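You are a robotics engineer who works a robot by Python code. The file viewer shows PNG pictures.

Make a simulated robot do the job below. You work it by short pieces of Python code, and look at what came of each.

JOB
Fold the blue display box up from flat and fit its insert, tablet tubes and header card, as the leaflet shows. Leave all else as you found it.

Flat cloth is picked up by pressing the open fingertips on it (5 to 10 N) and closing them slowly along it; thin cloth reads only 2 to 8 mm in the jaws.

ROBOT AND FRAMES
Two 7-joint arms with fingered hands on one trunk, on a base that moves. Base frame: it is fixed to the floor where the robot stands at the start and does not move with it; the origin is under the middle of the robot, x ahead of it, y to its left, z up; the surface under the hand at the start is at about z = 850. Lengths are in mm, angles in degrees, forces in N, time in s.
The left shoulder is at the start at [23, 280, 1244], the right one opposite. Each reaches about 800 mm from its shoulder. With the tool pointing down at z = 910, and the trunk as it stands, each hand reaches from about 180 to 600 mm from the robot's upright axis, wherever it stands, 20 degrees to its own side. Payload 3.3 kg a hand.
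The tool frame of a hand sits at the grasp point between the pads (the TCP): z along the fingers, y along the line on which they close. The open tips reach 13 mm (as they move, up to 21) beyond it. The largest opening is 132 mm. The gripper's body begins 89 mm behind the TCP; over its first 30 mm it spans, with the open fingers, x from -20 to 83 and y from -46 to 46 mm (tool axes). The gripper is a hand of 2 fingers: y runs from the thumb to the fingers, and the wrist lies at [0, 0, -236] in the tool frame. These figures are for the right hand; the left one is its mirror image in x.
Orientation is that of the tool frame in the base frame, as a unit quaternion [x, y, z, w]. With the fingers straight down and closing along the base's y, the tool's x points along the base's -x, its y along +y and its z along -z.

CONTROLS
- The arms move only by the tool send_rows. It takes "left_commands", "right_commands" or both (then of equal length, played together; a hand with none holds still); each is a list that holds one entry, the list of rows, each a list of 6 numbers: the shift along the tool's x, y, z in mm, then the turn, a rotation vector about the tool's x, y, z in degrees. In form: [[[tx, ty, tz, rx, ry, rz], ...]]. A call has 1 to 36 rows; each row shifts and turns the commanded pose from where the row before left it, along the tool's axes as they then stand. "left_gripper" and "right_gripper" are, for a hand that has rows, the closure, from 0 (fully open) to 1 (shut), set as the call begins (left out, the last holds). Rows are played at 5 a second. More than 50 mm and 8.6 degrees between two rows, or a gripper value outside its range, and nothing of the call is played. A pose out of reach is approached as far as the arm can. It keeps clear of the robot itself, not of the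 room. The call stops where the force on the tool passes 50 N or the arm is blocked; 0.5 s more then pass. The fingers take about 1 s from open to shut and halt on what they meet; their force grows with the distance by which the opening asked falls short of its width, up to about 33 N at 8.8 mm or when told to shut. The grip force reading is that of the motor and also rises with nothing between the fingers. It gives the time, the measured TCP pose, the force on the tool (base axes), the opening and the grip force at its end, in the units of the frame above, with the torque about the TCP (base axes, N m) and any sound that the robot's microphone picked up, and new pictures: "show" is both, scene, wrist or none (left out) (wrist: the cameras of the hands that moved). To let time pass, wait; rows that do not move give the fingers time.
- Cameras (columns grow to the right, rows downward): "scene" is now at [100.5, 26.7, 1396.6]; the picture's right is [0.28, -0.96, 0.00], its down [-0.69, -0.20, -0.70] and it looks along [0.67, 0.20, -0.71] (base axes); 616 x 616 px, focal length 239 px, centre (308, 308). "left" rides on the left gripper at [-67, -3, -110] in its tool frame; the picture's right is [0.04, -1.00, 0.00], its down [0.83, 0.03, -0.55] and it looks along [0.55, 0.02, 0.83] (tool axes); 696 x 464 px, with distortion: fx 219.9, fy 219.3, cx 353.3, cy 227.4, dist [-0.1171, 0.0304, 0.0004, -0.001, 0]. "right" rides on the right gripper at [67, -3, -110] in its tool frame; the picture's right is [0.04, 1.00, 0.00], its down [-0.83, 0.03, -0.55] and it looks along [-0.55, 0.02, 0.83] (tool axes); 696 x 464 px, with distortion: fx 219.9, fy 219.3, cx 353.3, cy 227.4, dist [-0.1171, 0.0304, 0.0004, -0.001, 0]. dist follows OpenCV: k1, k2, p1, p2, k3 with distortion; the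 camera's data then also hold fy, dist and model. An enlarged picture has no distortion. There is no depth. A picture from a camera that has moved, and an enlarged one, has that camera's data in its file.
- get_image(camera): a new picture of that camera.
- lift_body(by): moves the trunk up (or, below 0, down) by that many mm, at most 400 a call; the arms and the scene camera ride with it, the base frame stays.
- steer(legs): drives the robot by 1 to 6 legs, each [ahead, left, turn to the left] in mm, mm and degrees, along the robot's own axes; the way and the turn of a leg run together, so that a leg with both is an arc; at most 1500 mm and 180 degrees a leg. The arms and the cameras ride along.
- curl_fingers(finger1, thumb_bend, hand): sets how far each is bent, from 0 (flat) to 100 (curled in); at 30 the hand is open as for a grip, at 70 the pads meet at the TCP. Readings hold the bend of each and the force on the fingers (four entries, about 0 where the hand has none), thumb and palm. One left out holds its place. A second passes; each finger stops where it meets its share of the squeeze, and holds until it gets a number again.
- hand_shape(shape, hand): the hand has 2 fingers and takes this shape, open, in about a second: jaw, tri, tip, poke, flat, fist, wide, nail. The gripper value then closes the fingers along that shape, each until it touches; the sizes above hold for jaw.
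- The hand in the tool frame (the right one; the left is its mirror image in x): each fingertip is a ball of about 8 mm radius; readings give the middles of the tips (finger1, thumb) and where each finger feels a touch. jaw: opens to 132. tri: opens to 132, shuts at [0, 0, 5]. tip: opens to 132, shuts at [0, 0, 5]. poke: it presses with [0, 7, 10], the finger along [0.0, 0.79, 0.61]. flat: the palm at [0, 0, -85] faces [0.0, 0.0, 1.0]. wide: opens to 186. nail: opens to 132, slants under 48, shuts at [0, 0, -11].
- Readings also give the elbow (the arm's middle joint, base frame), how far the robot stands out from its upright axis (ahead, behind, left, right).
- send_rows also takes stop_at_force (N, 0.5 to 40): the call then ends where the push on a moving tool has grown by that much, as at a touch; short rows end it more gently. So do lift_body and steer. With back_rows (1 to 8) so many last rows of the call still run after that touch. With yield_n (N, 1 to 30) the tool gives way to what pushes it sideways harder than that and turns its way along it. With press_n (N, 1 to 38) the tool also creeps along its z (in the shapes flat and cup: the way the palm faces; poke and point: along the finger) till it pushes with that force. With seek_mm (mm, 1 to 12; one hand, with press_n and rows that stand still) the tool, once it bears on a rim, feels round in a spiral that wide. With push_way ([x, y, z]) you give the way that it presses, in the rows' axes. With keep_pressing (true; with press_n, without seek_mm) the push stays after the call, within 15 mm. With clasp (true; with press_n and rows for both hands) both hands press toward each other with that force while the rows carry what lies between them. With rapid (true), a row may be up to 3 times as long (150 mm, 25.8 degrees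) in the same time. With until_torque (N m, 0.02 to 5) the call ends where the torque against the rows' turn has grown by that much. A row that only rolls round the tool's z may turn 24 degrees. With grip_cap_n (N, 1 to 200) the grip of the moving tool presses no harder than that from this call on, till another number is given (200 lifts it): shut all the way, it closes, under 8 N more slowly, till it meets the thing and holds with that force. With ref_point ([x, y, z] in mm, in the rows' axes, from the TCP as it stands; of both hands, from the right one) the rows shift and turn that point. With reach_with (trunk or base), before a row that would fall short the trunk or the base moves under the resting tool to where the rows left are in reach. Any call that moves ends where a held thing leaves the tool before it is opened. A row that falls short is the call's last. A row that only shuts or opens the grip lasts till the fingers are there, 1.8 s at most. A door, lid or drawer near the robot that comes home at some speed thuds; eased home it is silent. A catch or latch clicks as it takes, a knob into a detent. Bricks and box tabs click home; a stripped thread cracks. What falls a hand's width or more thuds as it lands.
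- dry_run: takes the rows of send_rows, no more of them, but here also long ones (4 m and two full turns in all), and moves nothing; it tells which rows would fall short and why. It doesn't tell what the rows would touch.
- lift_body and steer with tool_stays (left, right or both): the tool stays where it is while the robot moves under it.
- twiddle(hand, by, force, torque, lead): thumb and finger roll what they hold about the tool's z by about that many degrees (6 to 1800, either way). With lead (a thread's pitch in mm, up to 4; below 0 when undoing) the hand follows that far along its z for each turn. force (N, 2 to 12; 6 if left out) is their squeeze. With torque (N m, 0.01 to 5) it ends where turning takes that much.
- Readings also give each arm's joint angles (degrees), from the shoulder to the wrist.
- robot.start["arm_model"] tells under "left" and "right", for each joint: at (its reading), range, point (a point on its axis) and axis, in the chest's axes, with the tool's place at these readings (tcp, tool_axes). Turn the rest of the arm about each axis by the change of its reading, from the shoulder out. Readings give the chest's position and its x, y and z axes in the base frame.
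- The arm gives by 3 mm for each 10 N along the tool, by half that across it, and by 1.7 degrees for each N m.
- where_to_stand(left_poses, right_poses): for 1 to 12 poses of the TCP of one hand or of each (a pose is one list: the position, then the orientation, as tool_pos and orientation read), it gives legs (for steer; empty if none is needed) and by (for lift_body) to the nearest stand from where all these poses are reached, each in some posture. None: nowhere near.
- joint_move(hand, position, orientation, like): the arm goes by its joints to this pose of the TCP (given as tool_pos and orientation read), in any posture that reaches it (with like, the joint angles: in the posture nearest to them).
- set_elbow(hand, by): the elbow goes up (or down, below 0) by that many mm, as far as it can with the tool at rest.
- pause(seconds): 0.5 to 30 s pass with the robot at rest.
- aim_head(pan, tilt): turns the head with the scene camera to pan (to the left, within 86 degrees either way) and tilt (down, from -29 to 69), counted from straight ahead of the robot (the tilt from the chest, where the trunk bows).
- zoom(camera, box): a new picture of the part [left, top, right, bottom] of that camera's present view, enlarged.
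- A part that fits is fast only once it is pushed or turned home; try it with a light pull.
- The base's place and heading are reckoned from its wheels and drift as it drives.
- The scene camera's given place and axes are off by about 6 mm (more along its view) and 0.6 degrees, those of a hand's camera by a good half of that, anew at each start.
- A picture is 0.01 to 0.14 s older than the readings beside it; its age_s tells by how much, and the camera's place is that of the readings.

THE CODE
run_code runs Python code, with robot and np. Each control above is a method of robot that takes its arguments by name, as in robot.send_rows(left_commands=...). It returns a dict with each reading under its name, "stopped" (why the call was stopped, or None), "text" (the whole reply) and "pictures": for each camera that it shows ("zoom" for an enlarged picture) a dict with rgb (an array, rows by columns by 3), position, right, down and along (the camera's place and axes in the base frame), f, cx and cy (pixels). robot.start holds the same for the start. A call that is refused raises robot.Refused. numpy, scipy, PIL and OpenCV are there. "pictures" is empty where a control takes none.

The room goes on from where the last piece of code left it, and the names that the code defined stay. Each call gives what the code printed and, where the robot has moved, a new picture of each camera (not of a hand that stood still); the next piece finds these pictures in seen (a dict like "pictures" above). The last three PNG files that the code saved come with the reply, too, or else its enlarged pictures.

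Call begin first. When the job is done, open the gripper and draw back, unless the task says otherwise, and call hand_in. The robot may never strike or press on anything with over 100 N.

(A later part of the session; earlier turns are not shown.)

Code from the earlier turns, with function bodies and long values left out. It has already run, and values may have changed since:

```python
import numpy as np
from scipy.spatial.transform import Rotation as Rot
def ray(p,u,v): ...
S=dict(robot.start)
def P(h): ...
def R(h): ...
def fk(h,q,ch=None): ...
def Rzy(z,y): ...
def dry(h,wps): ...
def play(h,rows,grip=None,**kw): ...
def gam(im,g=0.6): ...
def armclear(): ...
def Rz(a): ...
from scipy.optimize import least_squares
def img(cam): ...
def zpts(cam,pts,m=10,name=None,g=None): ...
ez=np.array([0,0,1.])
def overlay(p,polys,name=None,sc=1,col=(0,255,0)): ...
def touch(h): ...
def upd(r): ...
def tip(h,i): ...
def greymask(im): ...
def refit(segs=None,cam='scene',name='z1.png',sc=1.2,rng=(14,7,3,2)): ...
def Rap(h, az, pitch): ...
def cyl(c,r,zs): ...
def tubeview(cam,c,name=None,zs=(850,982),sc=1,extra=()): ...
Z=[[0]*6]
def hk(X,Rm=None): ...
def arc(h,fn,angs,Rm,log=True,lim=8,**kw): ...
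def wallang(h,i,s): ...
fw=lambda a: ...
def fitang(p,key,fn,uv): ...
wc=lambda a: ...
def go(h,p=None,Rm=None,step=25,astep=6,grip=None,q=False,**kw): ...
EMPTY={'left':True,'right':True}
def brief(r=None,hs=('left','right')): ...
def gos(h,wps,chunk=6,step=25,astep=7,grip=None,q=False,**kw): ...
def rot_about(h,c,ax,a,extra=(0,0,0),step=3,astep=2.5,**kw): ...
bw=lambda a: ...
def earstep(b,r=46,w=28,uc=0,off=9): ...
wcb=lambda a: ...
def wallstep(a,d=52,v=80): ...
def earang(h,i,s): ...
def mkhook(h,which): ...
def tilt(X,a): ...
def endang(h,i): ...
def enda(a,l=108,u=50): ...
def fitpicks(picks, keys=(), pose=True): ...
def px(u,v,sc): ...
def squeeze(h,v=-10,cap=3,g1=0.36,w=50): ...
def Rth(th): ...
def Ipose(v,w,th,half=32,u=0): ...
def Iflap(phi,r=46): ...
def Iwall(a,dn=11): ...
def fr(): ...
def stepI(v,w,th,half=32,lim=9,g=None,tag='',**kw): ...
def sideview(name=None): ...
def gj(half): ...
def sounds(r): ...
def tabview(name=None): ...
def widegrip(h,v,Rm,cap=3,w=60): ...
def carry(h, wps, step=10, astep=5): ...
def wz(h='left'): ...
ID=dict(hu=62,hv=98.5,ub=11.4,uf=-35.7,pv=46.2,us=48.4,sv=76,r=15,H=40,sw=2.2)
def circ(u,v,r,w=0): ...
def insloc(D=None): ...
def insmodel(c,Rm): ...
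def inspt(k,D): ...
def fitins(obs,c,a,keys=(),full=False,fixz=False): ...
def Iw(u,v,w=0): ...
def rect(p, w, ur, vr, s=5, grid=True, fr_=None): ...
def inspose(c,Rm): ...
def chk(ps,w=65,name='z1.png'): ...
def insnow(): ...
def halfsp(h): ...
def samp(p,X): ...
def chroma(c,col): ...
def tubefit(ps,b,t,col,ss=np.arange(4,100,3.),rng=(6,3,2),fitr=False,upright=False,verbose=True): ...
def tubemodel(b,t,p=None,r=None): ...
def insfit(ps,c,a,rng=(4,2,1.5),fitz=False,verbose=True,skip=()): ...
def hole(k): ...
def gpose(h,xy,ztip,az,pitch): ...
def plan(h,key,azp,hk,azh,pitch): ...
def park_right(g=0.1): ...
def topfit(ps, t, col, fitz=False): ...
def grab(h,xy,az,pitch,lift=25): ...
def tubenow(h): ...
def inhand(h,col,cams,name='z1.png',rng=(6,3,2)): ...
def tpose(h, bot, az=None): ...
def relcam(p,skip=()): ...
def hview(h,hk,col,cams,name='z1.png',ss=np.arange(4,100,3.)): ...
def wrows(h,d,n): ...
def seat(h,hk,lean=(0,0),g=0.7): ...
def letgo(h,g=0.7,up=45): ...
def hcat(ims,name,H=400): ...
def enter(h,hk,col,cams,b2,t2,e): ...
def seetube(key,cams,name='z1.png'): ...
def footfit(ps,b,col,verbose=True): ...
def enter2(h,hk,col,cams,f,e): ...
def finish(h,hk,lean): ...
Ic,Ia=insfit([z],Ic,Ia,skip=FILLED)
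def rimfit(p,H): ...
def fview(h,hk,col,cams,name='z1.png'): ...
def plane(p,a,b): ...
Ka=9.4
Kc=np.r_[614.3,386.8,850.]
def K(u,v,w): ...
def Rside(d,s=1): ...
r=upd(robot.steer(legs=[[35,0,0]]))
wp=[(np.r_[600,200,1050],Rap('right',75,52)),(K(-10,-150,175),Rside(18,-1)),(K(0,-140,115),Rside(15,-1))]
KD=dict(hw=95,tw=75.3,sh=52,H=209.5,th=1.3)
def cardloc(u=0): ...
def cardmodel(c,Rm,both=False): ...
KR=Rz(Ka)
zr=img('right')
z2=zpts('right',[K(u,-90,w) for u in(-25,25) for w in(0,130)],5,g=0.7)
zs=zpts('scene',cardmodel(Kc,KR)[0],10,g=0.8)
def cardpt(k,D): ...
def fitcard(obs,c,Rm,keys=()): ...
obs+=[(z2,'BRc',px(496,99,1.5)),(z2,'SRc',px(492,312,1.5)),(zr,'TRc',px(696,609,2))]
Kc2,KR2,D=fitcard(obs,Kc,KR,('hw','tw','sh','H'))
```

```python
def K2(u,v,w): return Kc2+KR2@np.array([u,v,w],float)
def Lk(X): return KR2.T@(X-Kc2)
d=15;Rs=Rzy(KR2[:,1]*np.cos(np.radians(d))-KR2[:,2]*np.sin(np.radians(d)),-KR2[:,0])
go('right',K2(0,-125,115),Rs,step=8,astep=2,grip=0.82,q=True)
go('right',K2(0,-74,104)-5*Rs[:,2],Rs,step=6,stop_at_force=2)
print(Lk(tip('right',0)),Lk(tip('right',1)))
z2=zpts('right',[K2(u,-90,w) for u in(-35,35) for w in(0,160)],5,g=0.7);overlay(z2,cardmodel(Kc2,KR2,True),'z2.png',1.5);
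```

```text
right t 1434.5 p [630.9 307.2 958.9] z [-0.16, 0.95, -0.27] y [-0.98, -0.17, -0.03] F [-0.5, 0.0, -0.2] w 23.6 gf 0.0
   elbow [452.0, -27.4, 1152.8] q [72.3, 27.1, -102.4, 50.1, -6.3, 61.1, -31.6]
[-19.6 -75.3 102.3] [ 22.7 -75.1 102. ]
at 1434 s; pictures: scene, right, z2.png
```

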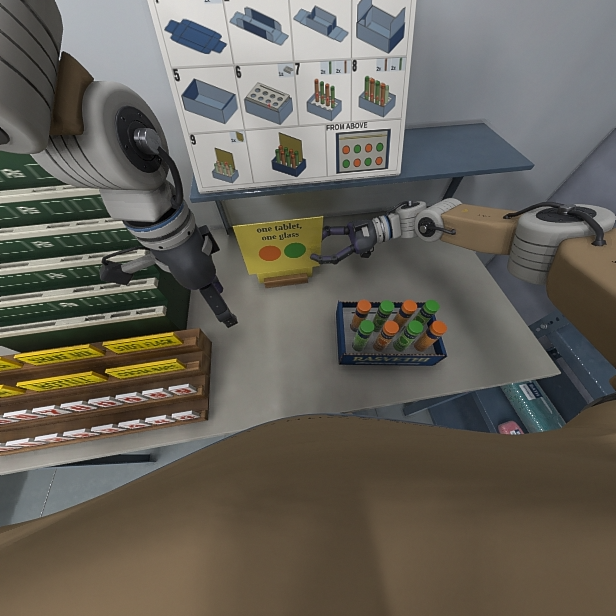

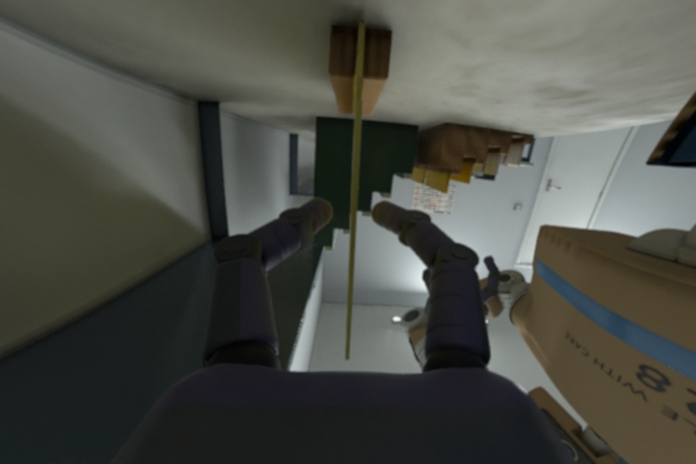

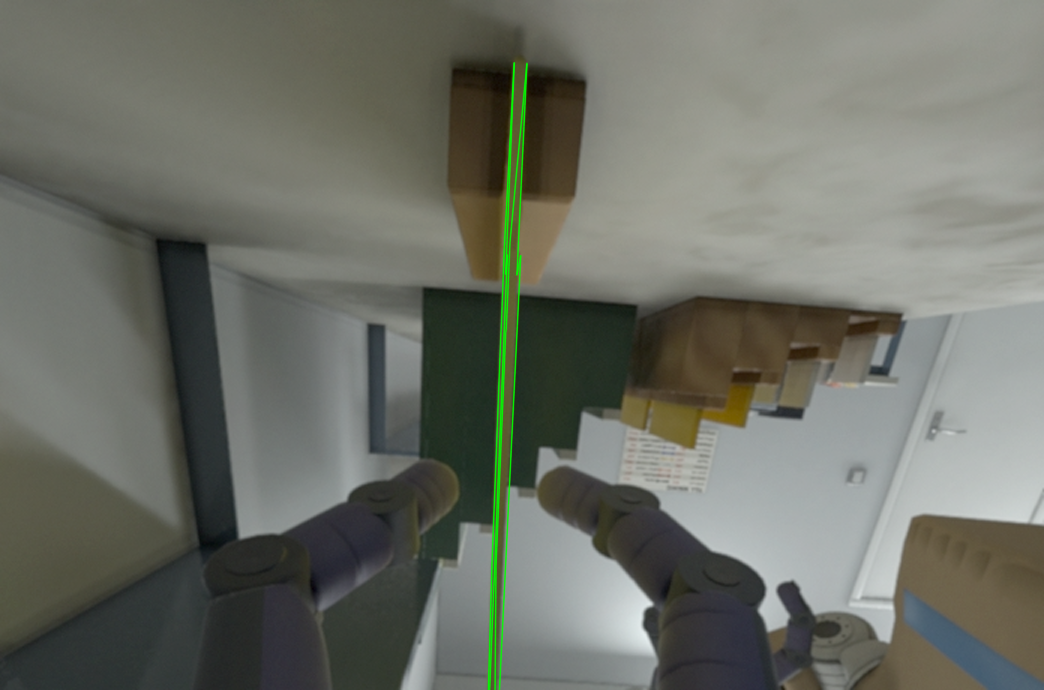

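```python
play('right',Z*3,0.91,grip_cap_n=25);r=play('right',Z*6,1.0,grip_cap_n=25);sounds(r)
print(Lk(tip('right',0)),Lk(tip('right',1)),S['right_grip_width'],S['right_finger_force'],S['right_force'],touch('right'))
EMPTY['right']=False
CH=(R('right').T@(Kc2-P('right')),R('right').T@KR2)
def cardnow(h='right'): return P(h)+R(h)@CH[0],R(h)@CH[1]
r=play('right',wrows('right',KR2[:,2]*10,5)+Z*2,stop_at_force=5);sounds(r);brief(r,['right']);print(S['right_wrist_torque'])
zs=zpts('scene',cardmodel(*cardnow())[0]+[K(-30,0,-10)],10,g=0.8);overlay(zs,cardmodel(*cardnow()),'z1.png',1.4);
```

```text
[ -5.5 -75.5 102.8] [  6.9 -75.9 102.8] 0.4 24.9 [-0.5, 0.4, -0.7] [[0.0, 1.9, 3.3], [-0.1, -1.2, 3.6]]
right t 1439.2 p [631.4 307.2 969.1] z [-0.16, 0.95, -0.27] y [-0.98, -0.17, -0.03] F [-1.2, -0.7, -0.2] w 0.4 gf 25.1
[0.01, -0.01, -0.02]
at 1439 s; pictures: scene, right, z1.png
```

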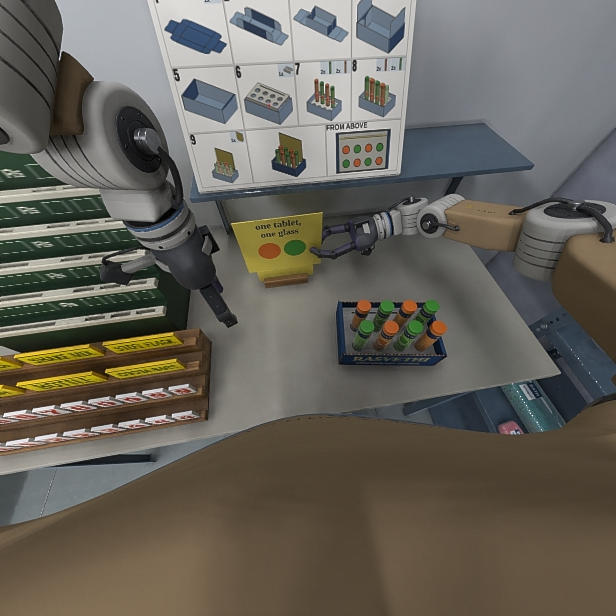

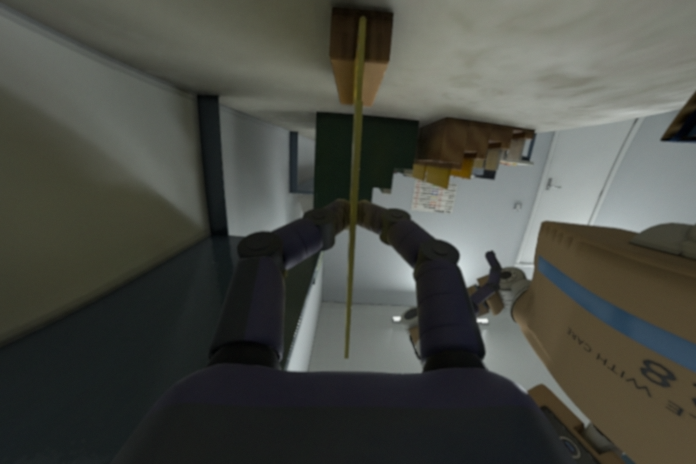

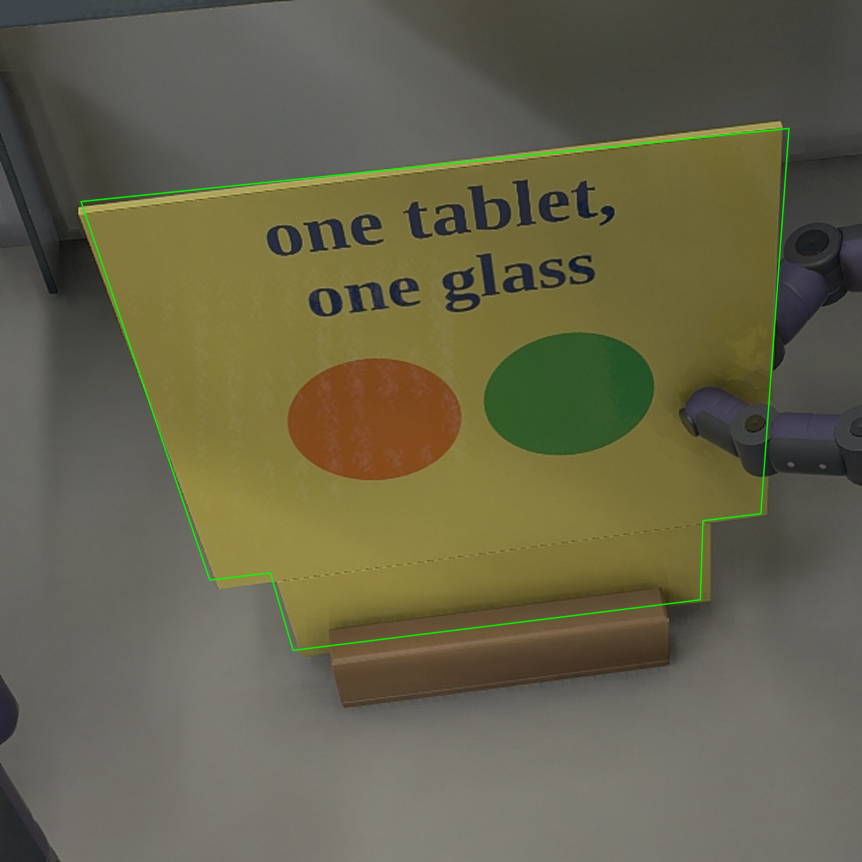

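```python
play('right',Z*2,1.0,grip_cap_n=32)
# left top pinch: tool in the card's plane, leaning so the wrist is to the left, camera on the left side
def Rtop(cu,cv,lean):
    z=-ez*np.cos(np.radians(lean))-cv*np.sin(np.radians(lean));return Rzy(z,-cu)
ku=Rz(10)@[1,0,0.];kv=Rz(10)@[0,1,0.]
Rl=Rtop(ku,kv,12);print(Rl[:,0])
Kh=Kc2-60*ku+[0,0,38]
wp=[(np.r_[450,430,1110],Rl),(Kh+[0,0,204.5+28]-40*ku,Rl)]
dry('left',wp+[(Kh+[0,0,204.5+28],Rl),(Kh+[0,0,204.5-18],Rl)])
gos('left',[(np.r_[470,400,1120],Rl)],grip=0.8)
zs2=zpts('scene',cardmodel(*cardnow())[0]+[K(-30,0,-10)],10,g=0.8);overlay(zs2,cardmodel(*cardnow()),'z1.png',1.4);
```

```text
[ 0.2 -1.   0.2]
every row is in reach
left fingertips at the last pose, as now bent (base frame): [[529.0, 368.0, 1074.0], [594.0, 379.0, 1075.0]]
left t 1441.2 p [ 472.5  398.6 1119.9] z [0.04, -0.2, -0.98] y [-0.98, -0.17, -0.0] F [0.1, -0.2, -0.2] w 26.2 gf 0.1
   elbow [315.9, 629.7, 1428.4] rack 228 q [131.3, 5.8, -107.1, 93.5, -59.7, 38.7, 7.0]
at 1441 s; pictures: scene, left, z1.png
```

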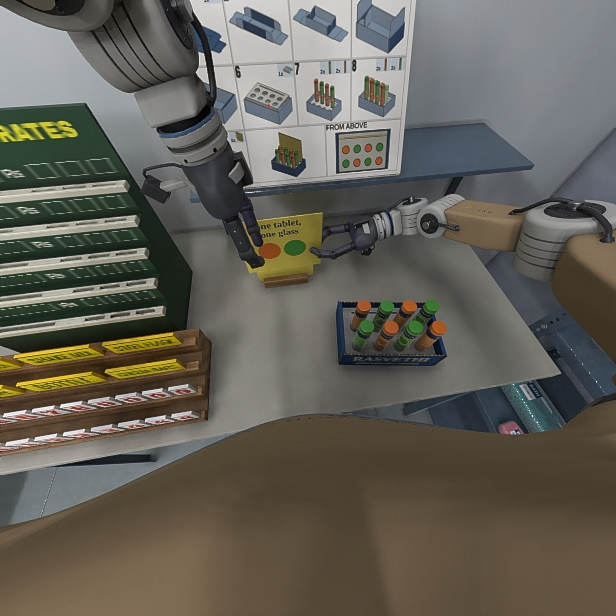

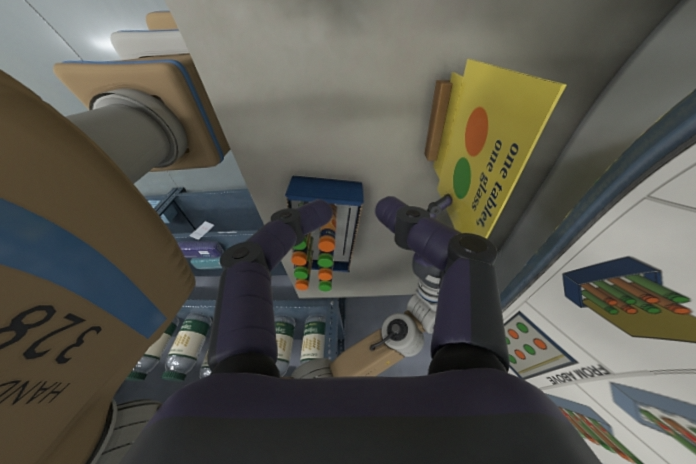

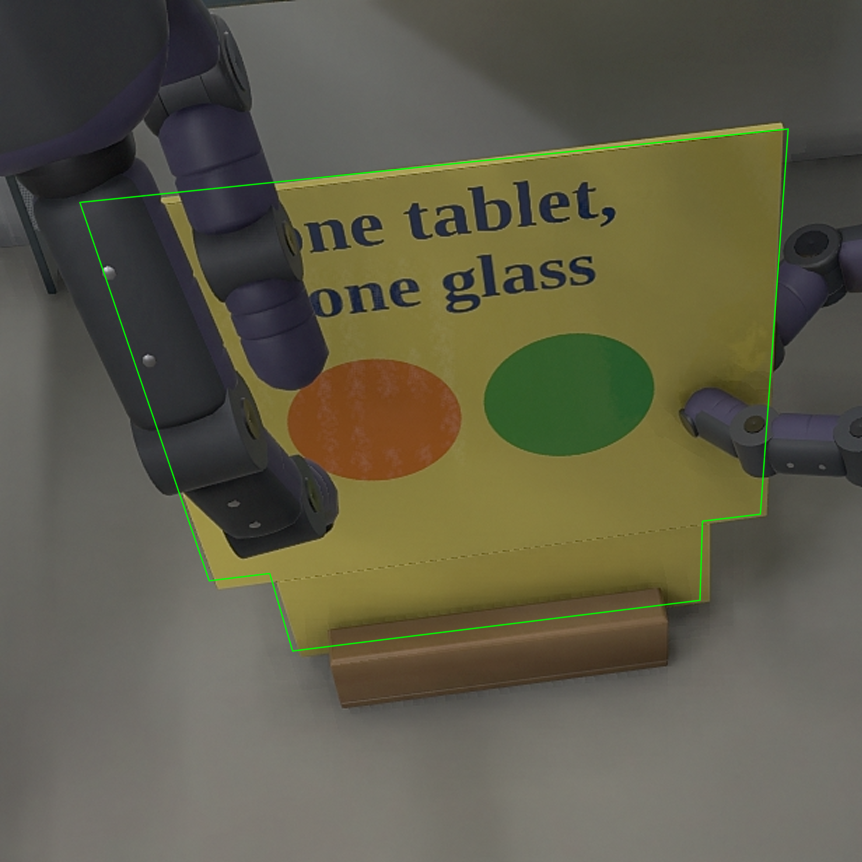

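```python
r=play('right',wrows('right',KR2[:,2]*30,10),stop_at_force=5);sounds(r);brief(r,['right'])
def cpose(h,c,Rm):
    Rt=Rm@CH[1].T;return (c-Rt@CH[0],Rt)
c,Rm=cardnow();print(c)
if not r['stopped']:
    gos('right',[cpose('right',Kh+[0,0,2],Rz(10))],step=8,astep=2,chunk=12)
    zs=zpts('scene',cardmodel(*cardnow())[0],10,g=0.8);overlay(zs,cardmodel(*cardnow()),'z1.png',1.4)
    zl=zpts('left',cardmodel(*cardnow())[0],10,g=0.8);overlay(zl,cardmodel(*cardnow()),'z2.png',1.4)
```

```text
right t 1443.7 p [629.5 307.5 999.6] z [-0.16, 0.95, -0.26] y [-0.98, -0.17, -0.03] F [0.4, -0.3, 0.3] w 0.4 gf 32.2
[618.2 386.7 895.8]
right t 1445.5 p [575.6 296.5 998.8] z [-0.16, 0.95, -0.27] y [-0.99, -0.17, -0.0] F [-0.6, -0.2, -0.5] w 0.4 gf 31.8
   elbow [435.4, -97.8, 1180.3] rack 167 q [76.3, 41.7, -100.8, 79.9, -10.0, 46.7, -29.3]
at 1445 s; pictures: scene, right, z1.png, z2.png
```

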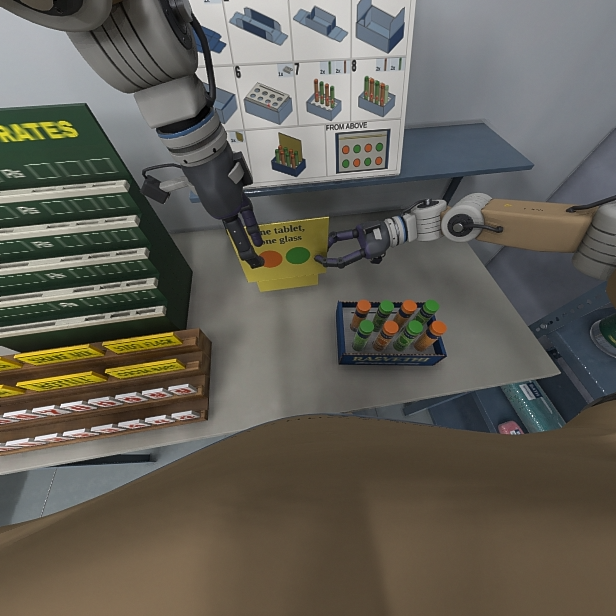

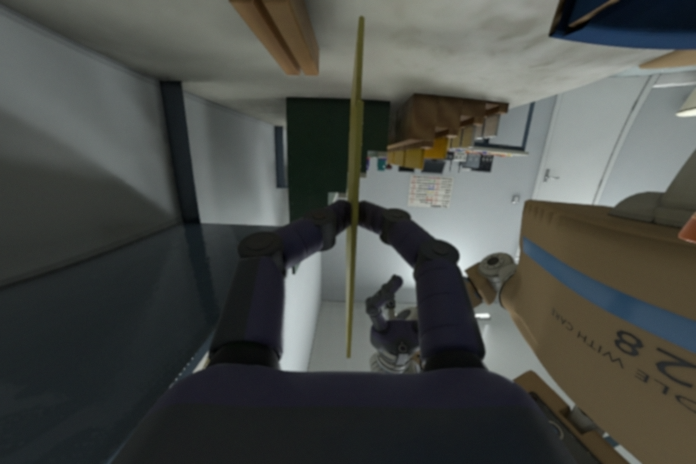

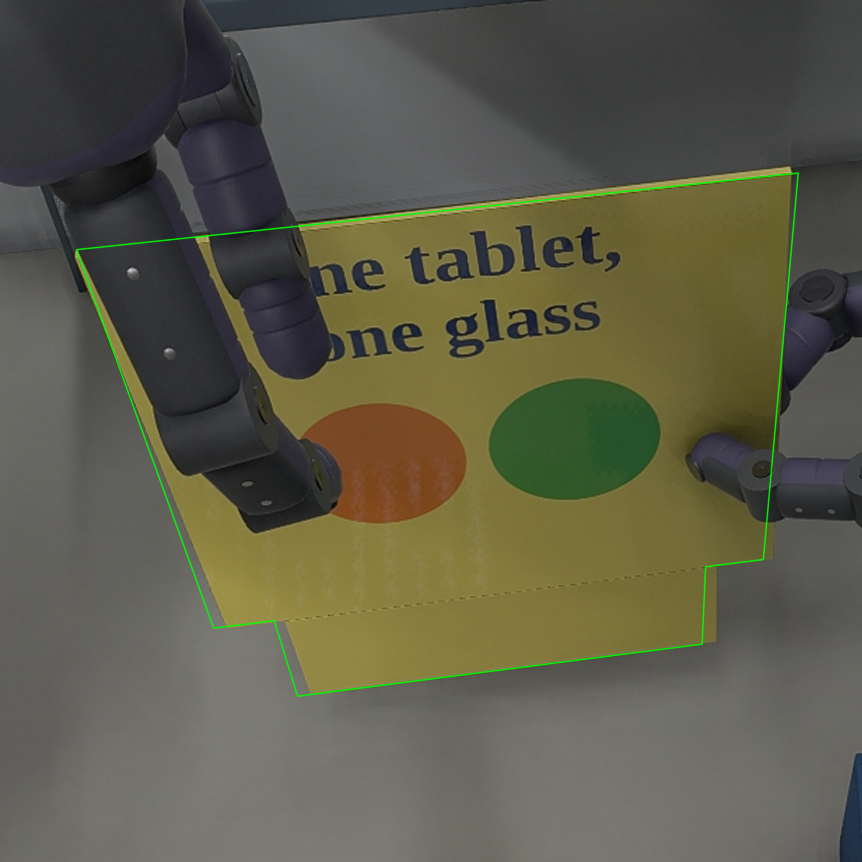

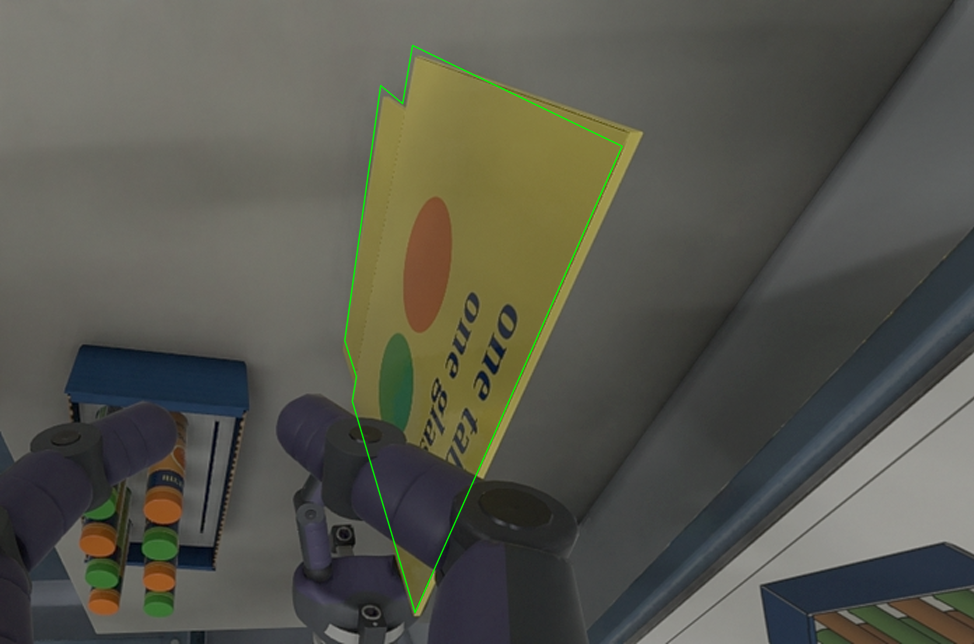

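```python
c,Rm=cardnow()
gos('left',[(P('left')+[0,0,12],Rl),(c+Rm@[0,0,204.5+30],Rl)],step=12,grip=0.8)
zs=zpts('scene',cardmodel(*cardnow())[0],10,g=0.8);overlay(zs,cardmodel(*cardnow()),'z1.png',1.4)
zl=img('left');zl['rgb']=gam(zl['rgb'],0.8);overlay(zl,cardmodel(*cardnow(),True),'z2.png',2)
zr=img('right');zr['rgb']=gam(zr['rgb'],0.7);overlay(zr,cardmodel(*cardnow(),True),'z3.png',2);
```

```text
left t 1448.2 p [ 560.1  373.8 1129.7] z [0.04, -0.2, -0.98] y [-0.98, -0.17, -0.0] F [0.9, 0.5, 0.5] w 26.2 gf 0.0
   elbow [330.1, 543.5, 1408.4] rack 170 q [130.4, -13.2, -127.5, 58.3, -49.8, 58.9, -3.2]
at 1448 s; pictures: scene, left, z1.png, z2.png, z3.png
```

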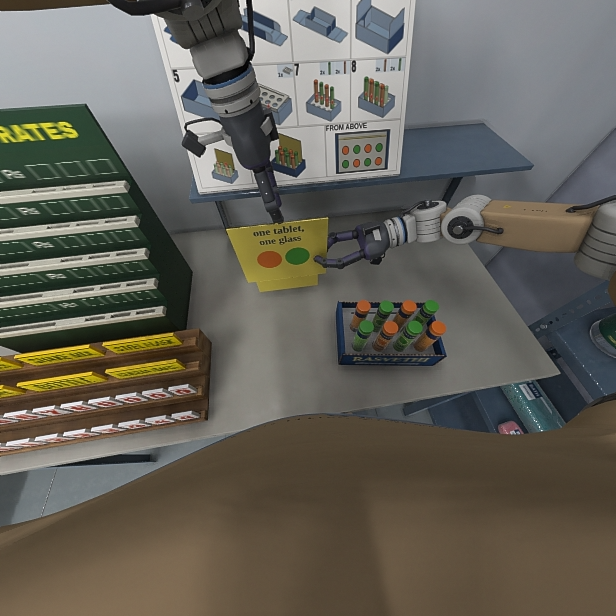

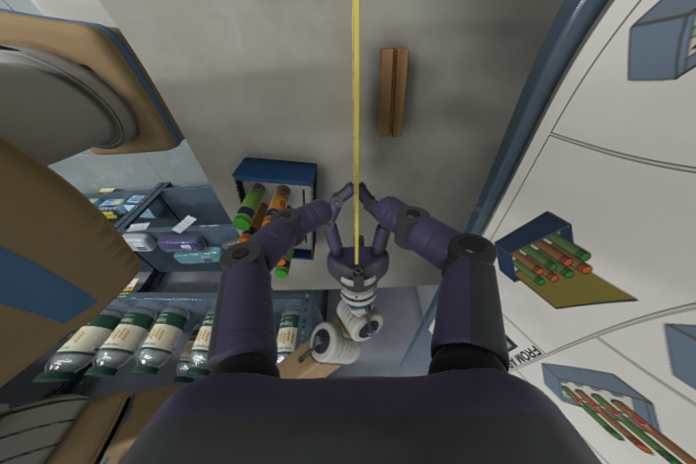

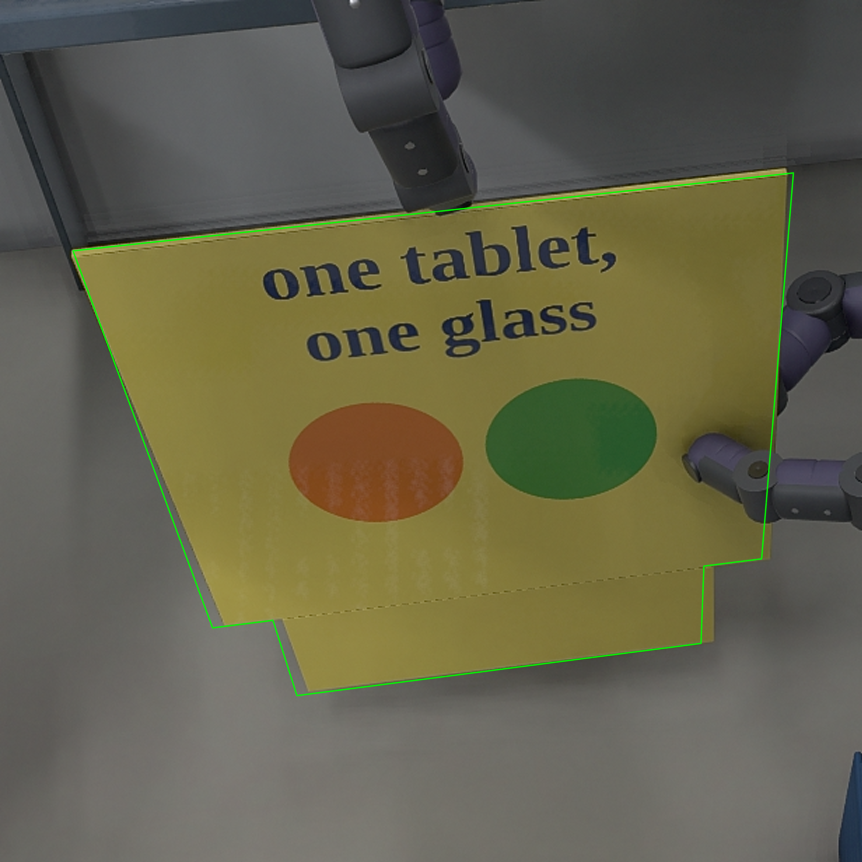

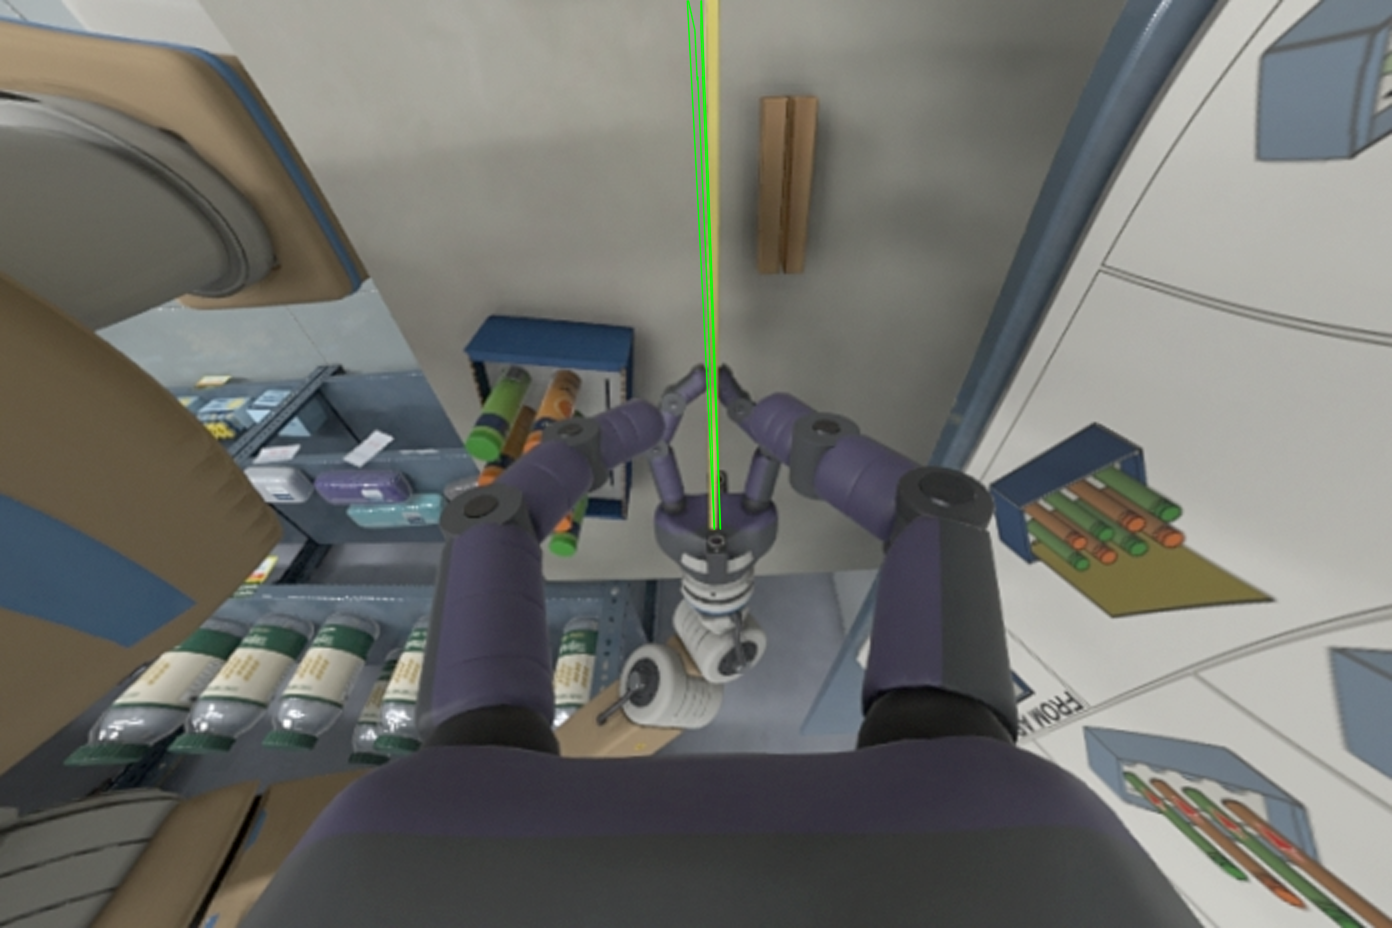

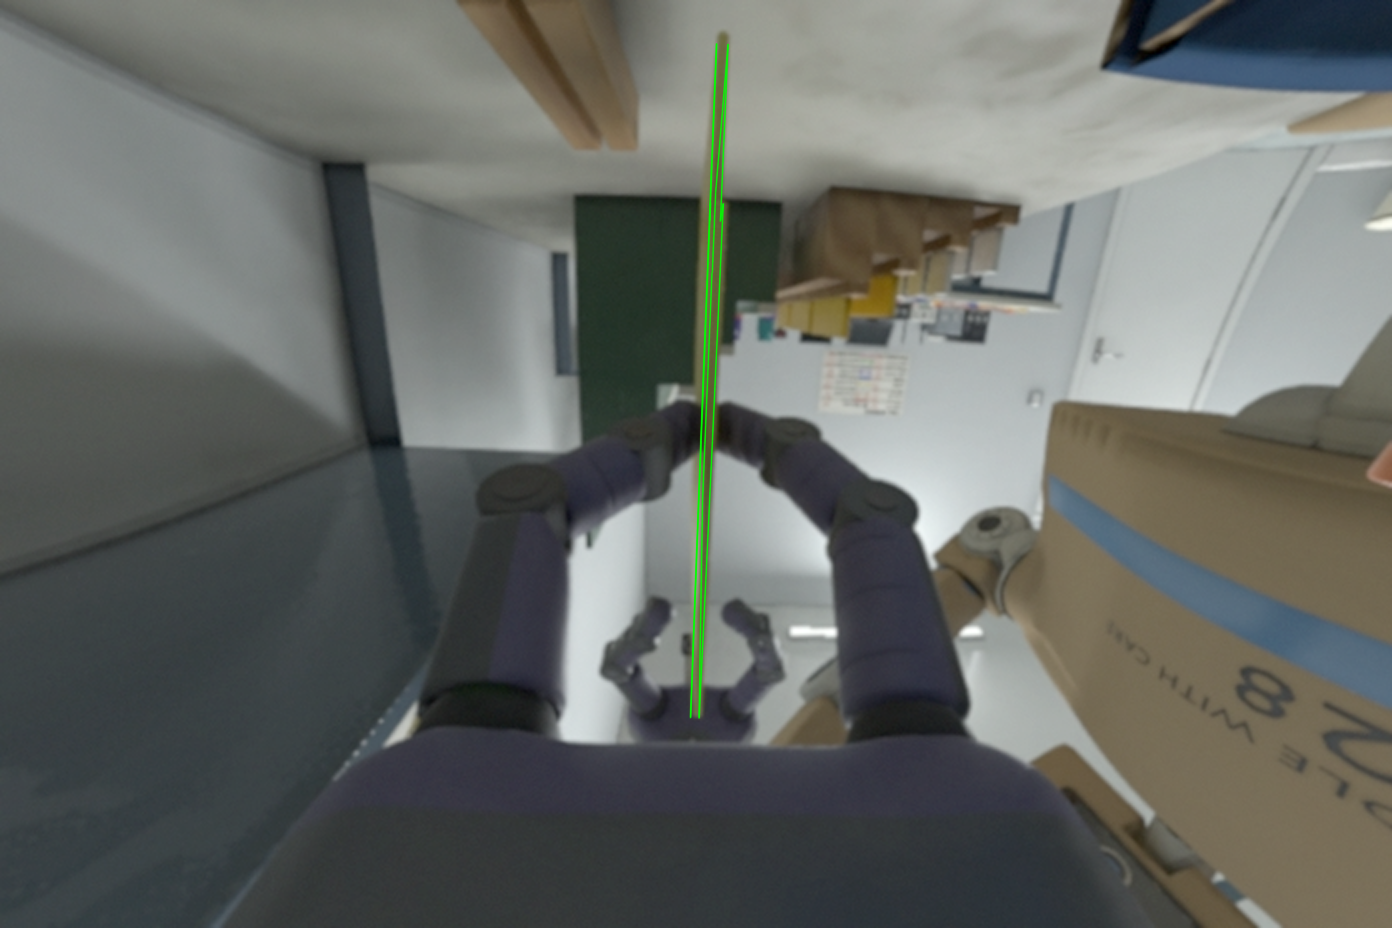

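```python
obs=[(zs,k,px(*v,1.4)) for k,v in {'TLf':(75,257),'TRf':(787,175),'SLf':(224,626),'SRf':(769,559),'NLf':(283,619),'NRf':(713,566),'BLf':(308,692),'BRf':(714,641)}.items()]
obs+=[(zl,'TRc',px(713,530,2)),(zr,'BRc',px(723,35,2)),(zr,'TRc',px(695,717,2))]
c,Rm,_=fitcard(obs,*cardnow())
CH=(R('right').T@(c-P('right')),R('right').T@Rm)
Kc2,KR2=c,Rm
lean=15
zt=-KR2[:,2]*np.cos(np.radians(lean))-KR2[:,1]*np.sin(np.radians(lean));Rl=Rzy(zt,-KR2[:,0])
go('left',K2(0,0,204.5+20)-5*zt,Rl,step=6,astep=2,q=True)
r=go('left',K2(0,0,204.5-22)-5*zt,Rl,step=6,stop_at_force=2)
print(Lk(tip('left',0)),Lk(tip('left',1)))
zl=zpts('left',[K2(u,v,190) for u in(-35,35) for v in(-60,40)],5,g=0.8);overlay(zl,cardmodel(Kc2,KR2,True),'z2.png',1.4);
```

```text
[562.6 370.8 892.8] yaw,pitch,roll [ 8.6 -0.1 -1.8] {} res [0.4 0.8 0.  0.6 0.2 0.4 0.6 0.8 0.9 0.2 1. ]
left t 1451.8 p [ 560.8  378.1 1080.2] z [0.05, -0.29, -0.96] y [-0.99, -0.15, -0.0] F [0.6, -0.6, 0.1] w 26.2 gf 0.0
   elbow [347.0, 585.5, 1388.2] q [123.3, -4.4, -121.5, 69.2, -46.7, 44.8, -2.8]
[-22.2  -0.1 182.9] [ 20.5  -0.2 182.9]
at 1452 s; pictures: scene, left, z2.png
```

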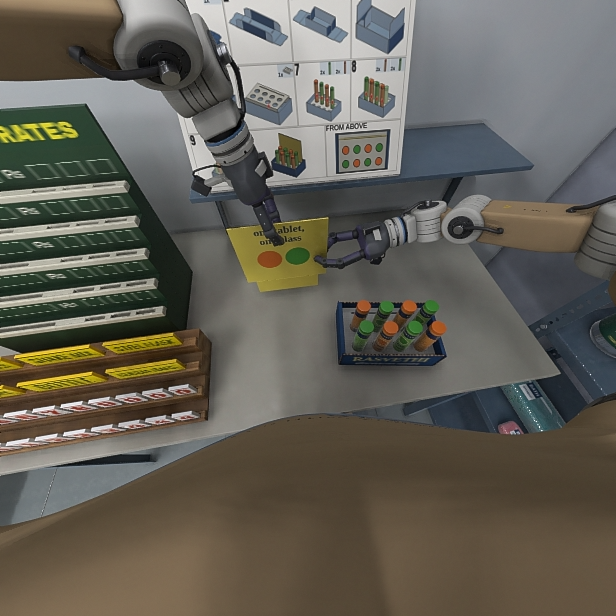

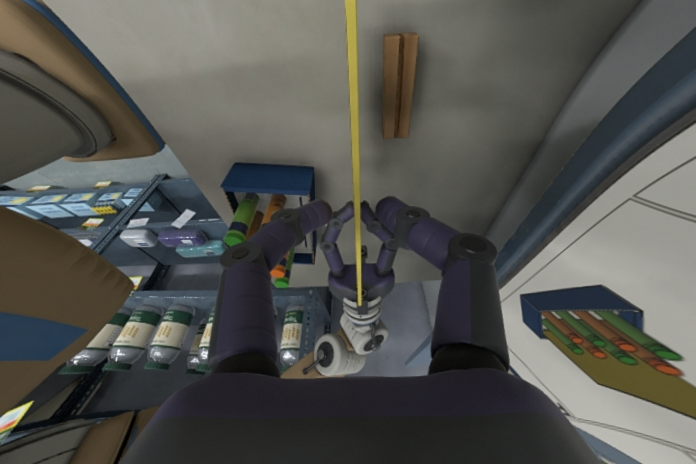

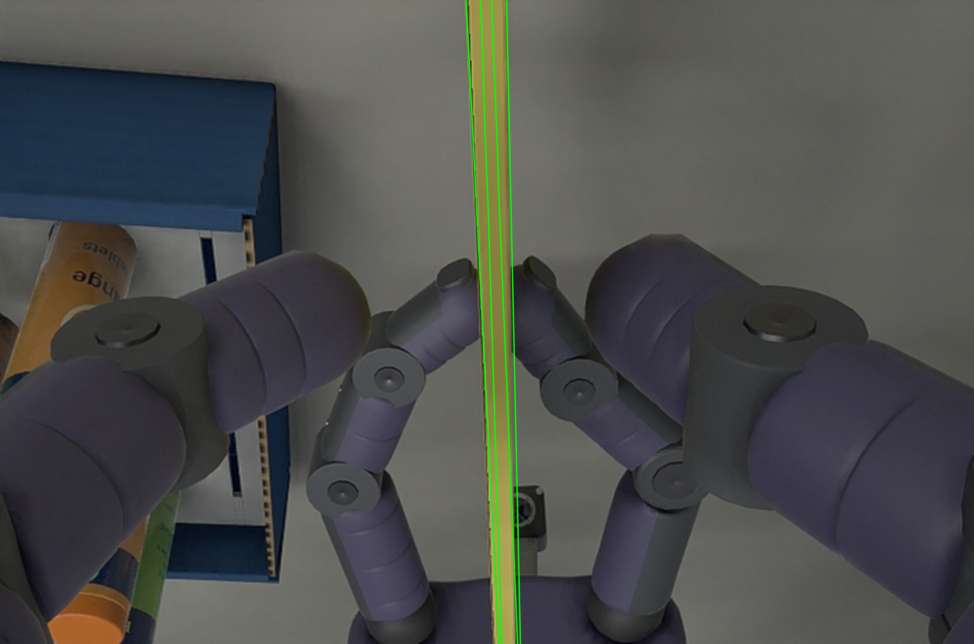

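```python
play('left',wrows('left',KR2[:,0]*1.2,1)+Z*2,0.91,grip_cap_n=25);r=play('left',Z*6,1.0,grip_cap_n=25);sounds(r)
print(Lk(tip('left',0)),Lk(tip('left',1)),S['left_grip_width'],S['left_finger_force'],S['left_force'],S['right_force'],touch('left'))
if S['left_finger_force']>15 and touch('left'):
    EMPTY['left']=False;EMPTY['right']=True
    play('right',Z*2,1.0,grip_cap_n=6);r=play('right',Z*4,0.8,grip_cap_n=200);sounds(r)
    CH=(R('left').T@(Kc2-P('left')),R('left').T@KR2)
    def cardnow(h='left'): return P(h)+R(h)@CH[0],R(h)@CH[1]
    gos('right',[(P('right')-65*R('right')[:,2],R('right'))],step=10,chunk=4)
zs=zpts('scene',cardmodel(*cardnow())[0],10,g=0.8);overlay(zs,cardmodel(*cardnow()),'z1.png',1.4);
```

```text
[ -5.    1.7 185.2] [  7.8   1.8 184.1] 7.9 25.3 [0.2, 0.2, 0.2] [-0.4, -0.1, -0.5] [[0.4, 2.1, 1.8], [0.6, -0.8, 1.5]]
right t 1459.4 p [ 586.9  233.8 1016.2] z [-0.16, 0.95, -0.27] y [-0.99, -0.17, 0.0] F [-0.3, -0.7, 0.0] w 26.7 gf 0.1
   elbow [420.0, -130.2, 1198.6] rack 138 q [80.0, 49.0, -103.8, 79.3, -9.8, 54.7, -29.4]
at 1459 s; pictures: scene, right, left, z1.png
```

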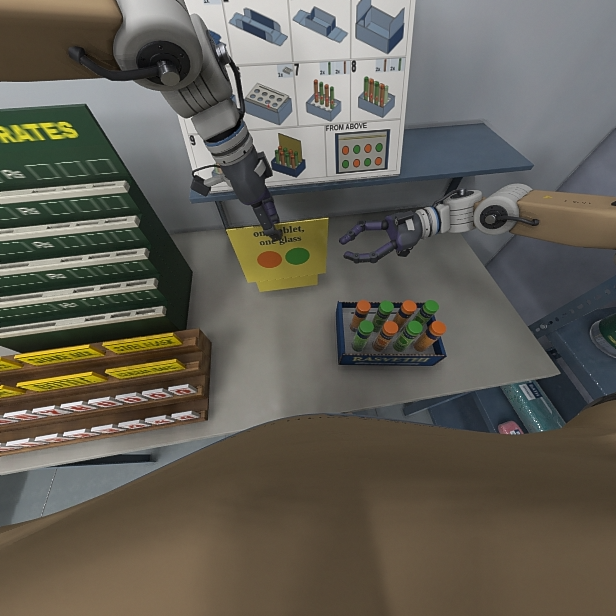

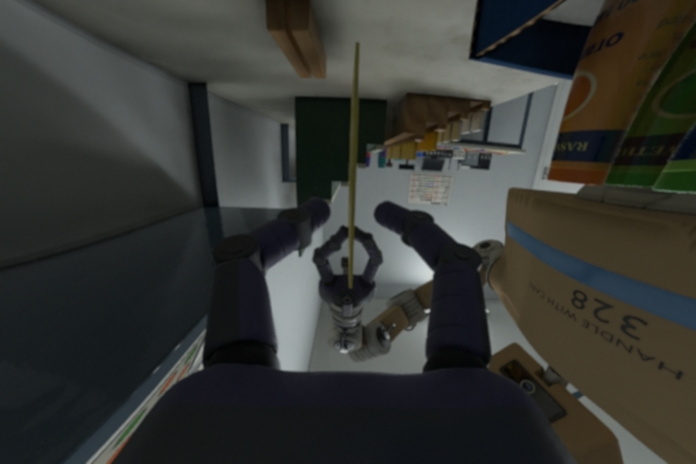

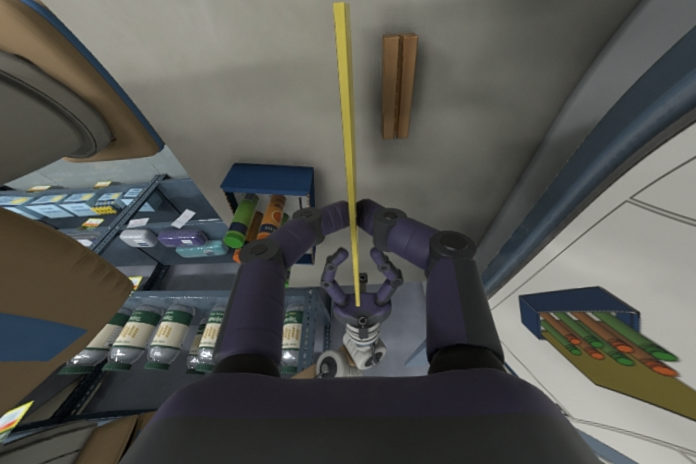

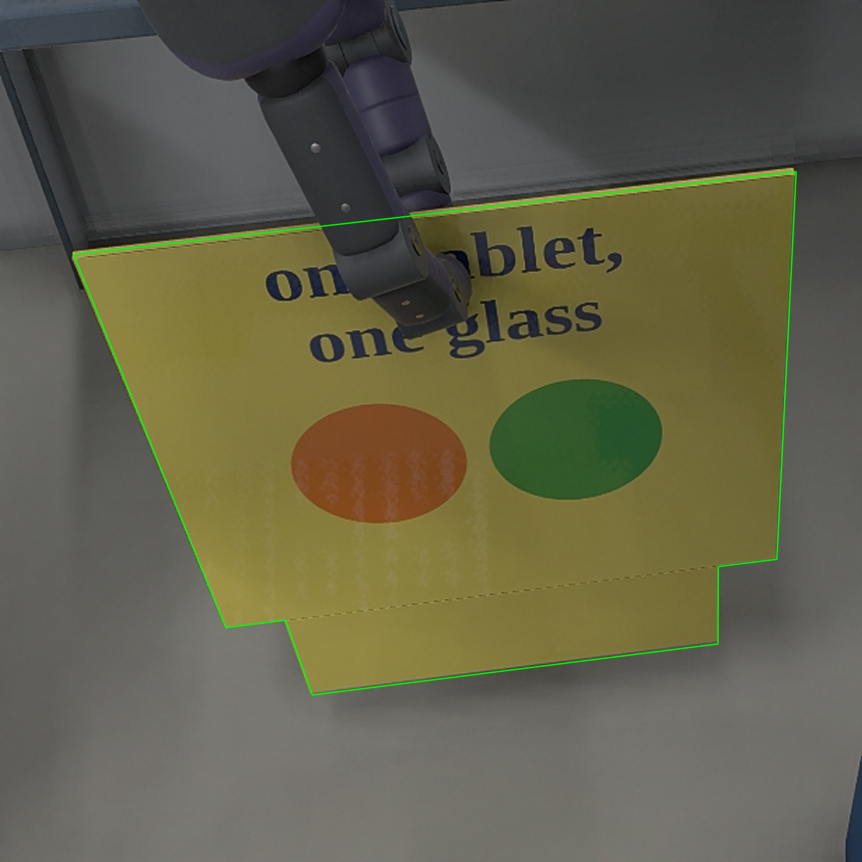

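```python
rp=np.r_[S['robot x, y, heading'][:2],0];Rr=Rz(S['robot x, y, heading'][2])
Rv=Rap('right',99.2,0)
gos('right',[(P('right')+[0,-10,30],Rap('right',99.2,65)),(rp+Rr@[450,-185,1040],Rv)],step=15,astep=6,chunk=4)
c,Rm=cardnow()
gos('left',[cpose('left',c+[-5,0,55],Rz(9.2))],step=10,astep=2)
r=upd(robot.steer(legs=[[-15,0,-9]]));print(S['robot x, y, heading'],r['stopped'],cardnow()[0],armclear())
```

```text
right t 1463.9 p [ 584.4  204.8 1040.8] z [-0.0, -0.0, -1.0] y [-0.99, -0.16, 0.0] F [0.0, 0.1, -0.1] w 26.7 gf 0.1
   elbow [434.3, 50.1, 1395.8] rack 313 q [125.0, 10.2, -127.4, 83.9, -63.2, 36.4, -18.8]
left t 1465.4 p [ 558.6  373.3 1135.6] z [0.04, -0.26, -0.97] y [-0.99, -0.16, 0.0] F [0.3, 0.4, -0.3] w 7.3 gf 25.0
   elbow [326.4, 559.2, 1410.6] rack 313 q [130.2, -9.7, -124.0, 60.6, -50.0, 57.0, -4.1]
[100.3, 310.6, 0.6] None [548.3 300.4 946.5] 275.193
at 1467 s; pictures: scene, right, left
```

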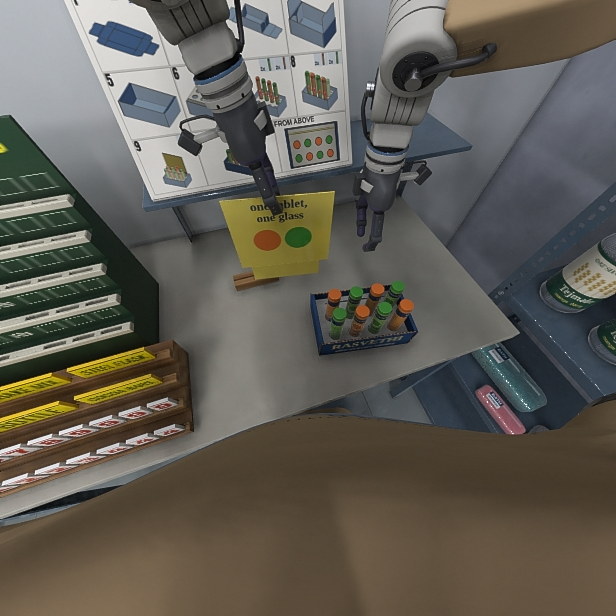

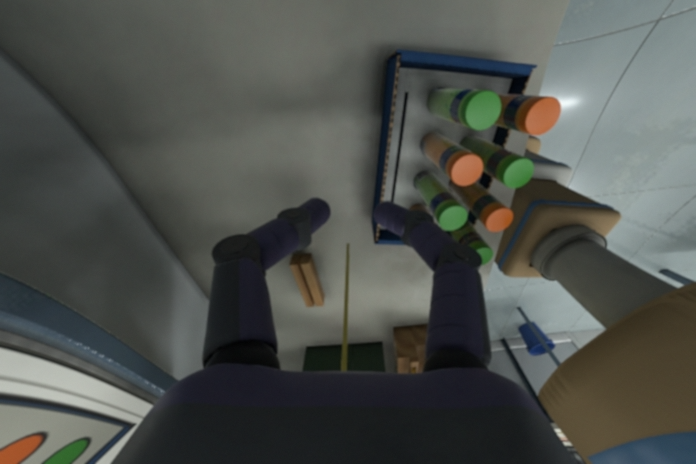

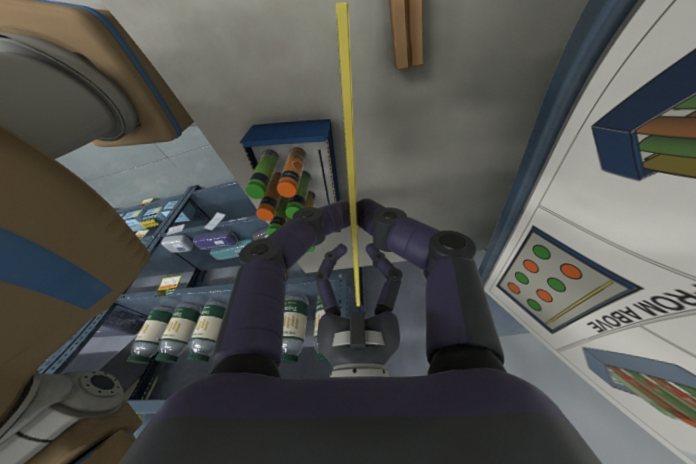

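```python
r=upd(robot.steer(legs=[[-24,-128,0]]));print(S['robot x, y, heading'],r['stopped'],cardnow()[0],armclear())
gos('right',[(np.r_[510,-5,985],Rap('right',90,0))],grip=0.3,step=12,chunk=3)
def slotpoly(): return [[Ic+Rz(Ia)@[ID['us']+a*ID['sw'],b*ID['sv'],0] for a,b in((-1,-1),(1,-1),(1,1),(-1,1),(-1,-1))]]
pts=slotpoly()[0]+cardmodel(*cardnow())[0][0:2]
zr=zpts('right',pts,25,g=0.7);zl=zpts('left',slotpoly()[0],15,g=0.7);zs=zpts('scene',cardmodel(*cardnow())[0]+slotpoly()[0],10,g=0.8)
overlay(zr,slotpoly()+cardmodel(*cardnow(),True),'z1.png',2);overlay(zl,slotpoly(),'z2.png',2);overlay(zs,slotpoly()+cardmodel(*cardnow()),'z3.png',1.6);
```

```text
[76.0, 184.8, 0.4] None [524.1 171.1 948.2] 155.3395
right t 1470.0 p [510.   -3.6 985.2] z [-0.01, 0.0, -1.0] y [-1.0, 0.0, 0.01] F [0.1, 0.1, 0.6] w 91.1 gf 0.1
   elbow [364.3, -144.0, 1365.4] rack 134 q [118.7, 13.7, -126.8, 90.8, -60.0, 26.5, -14.3]
at 1470 s; pictures: scene, right, left, z1.png, z2.png, z3.png
```

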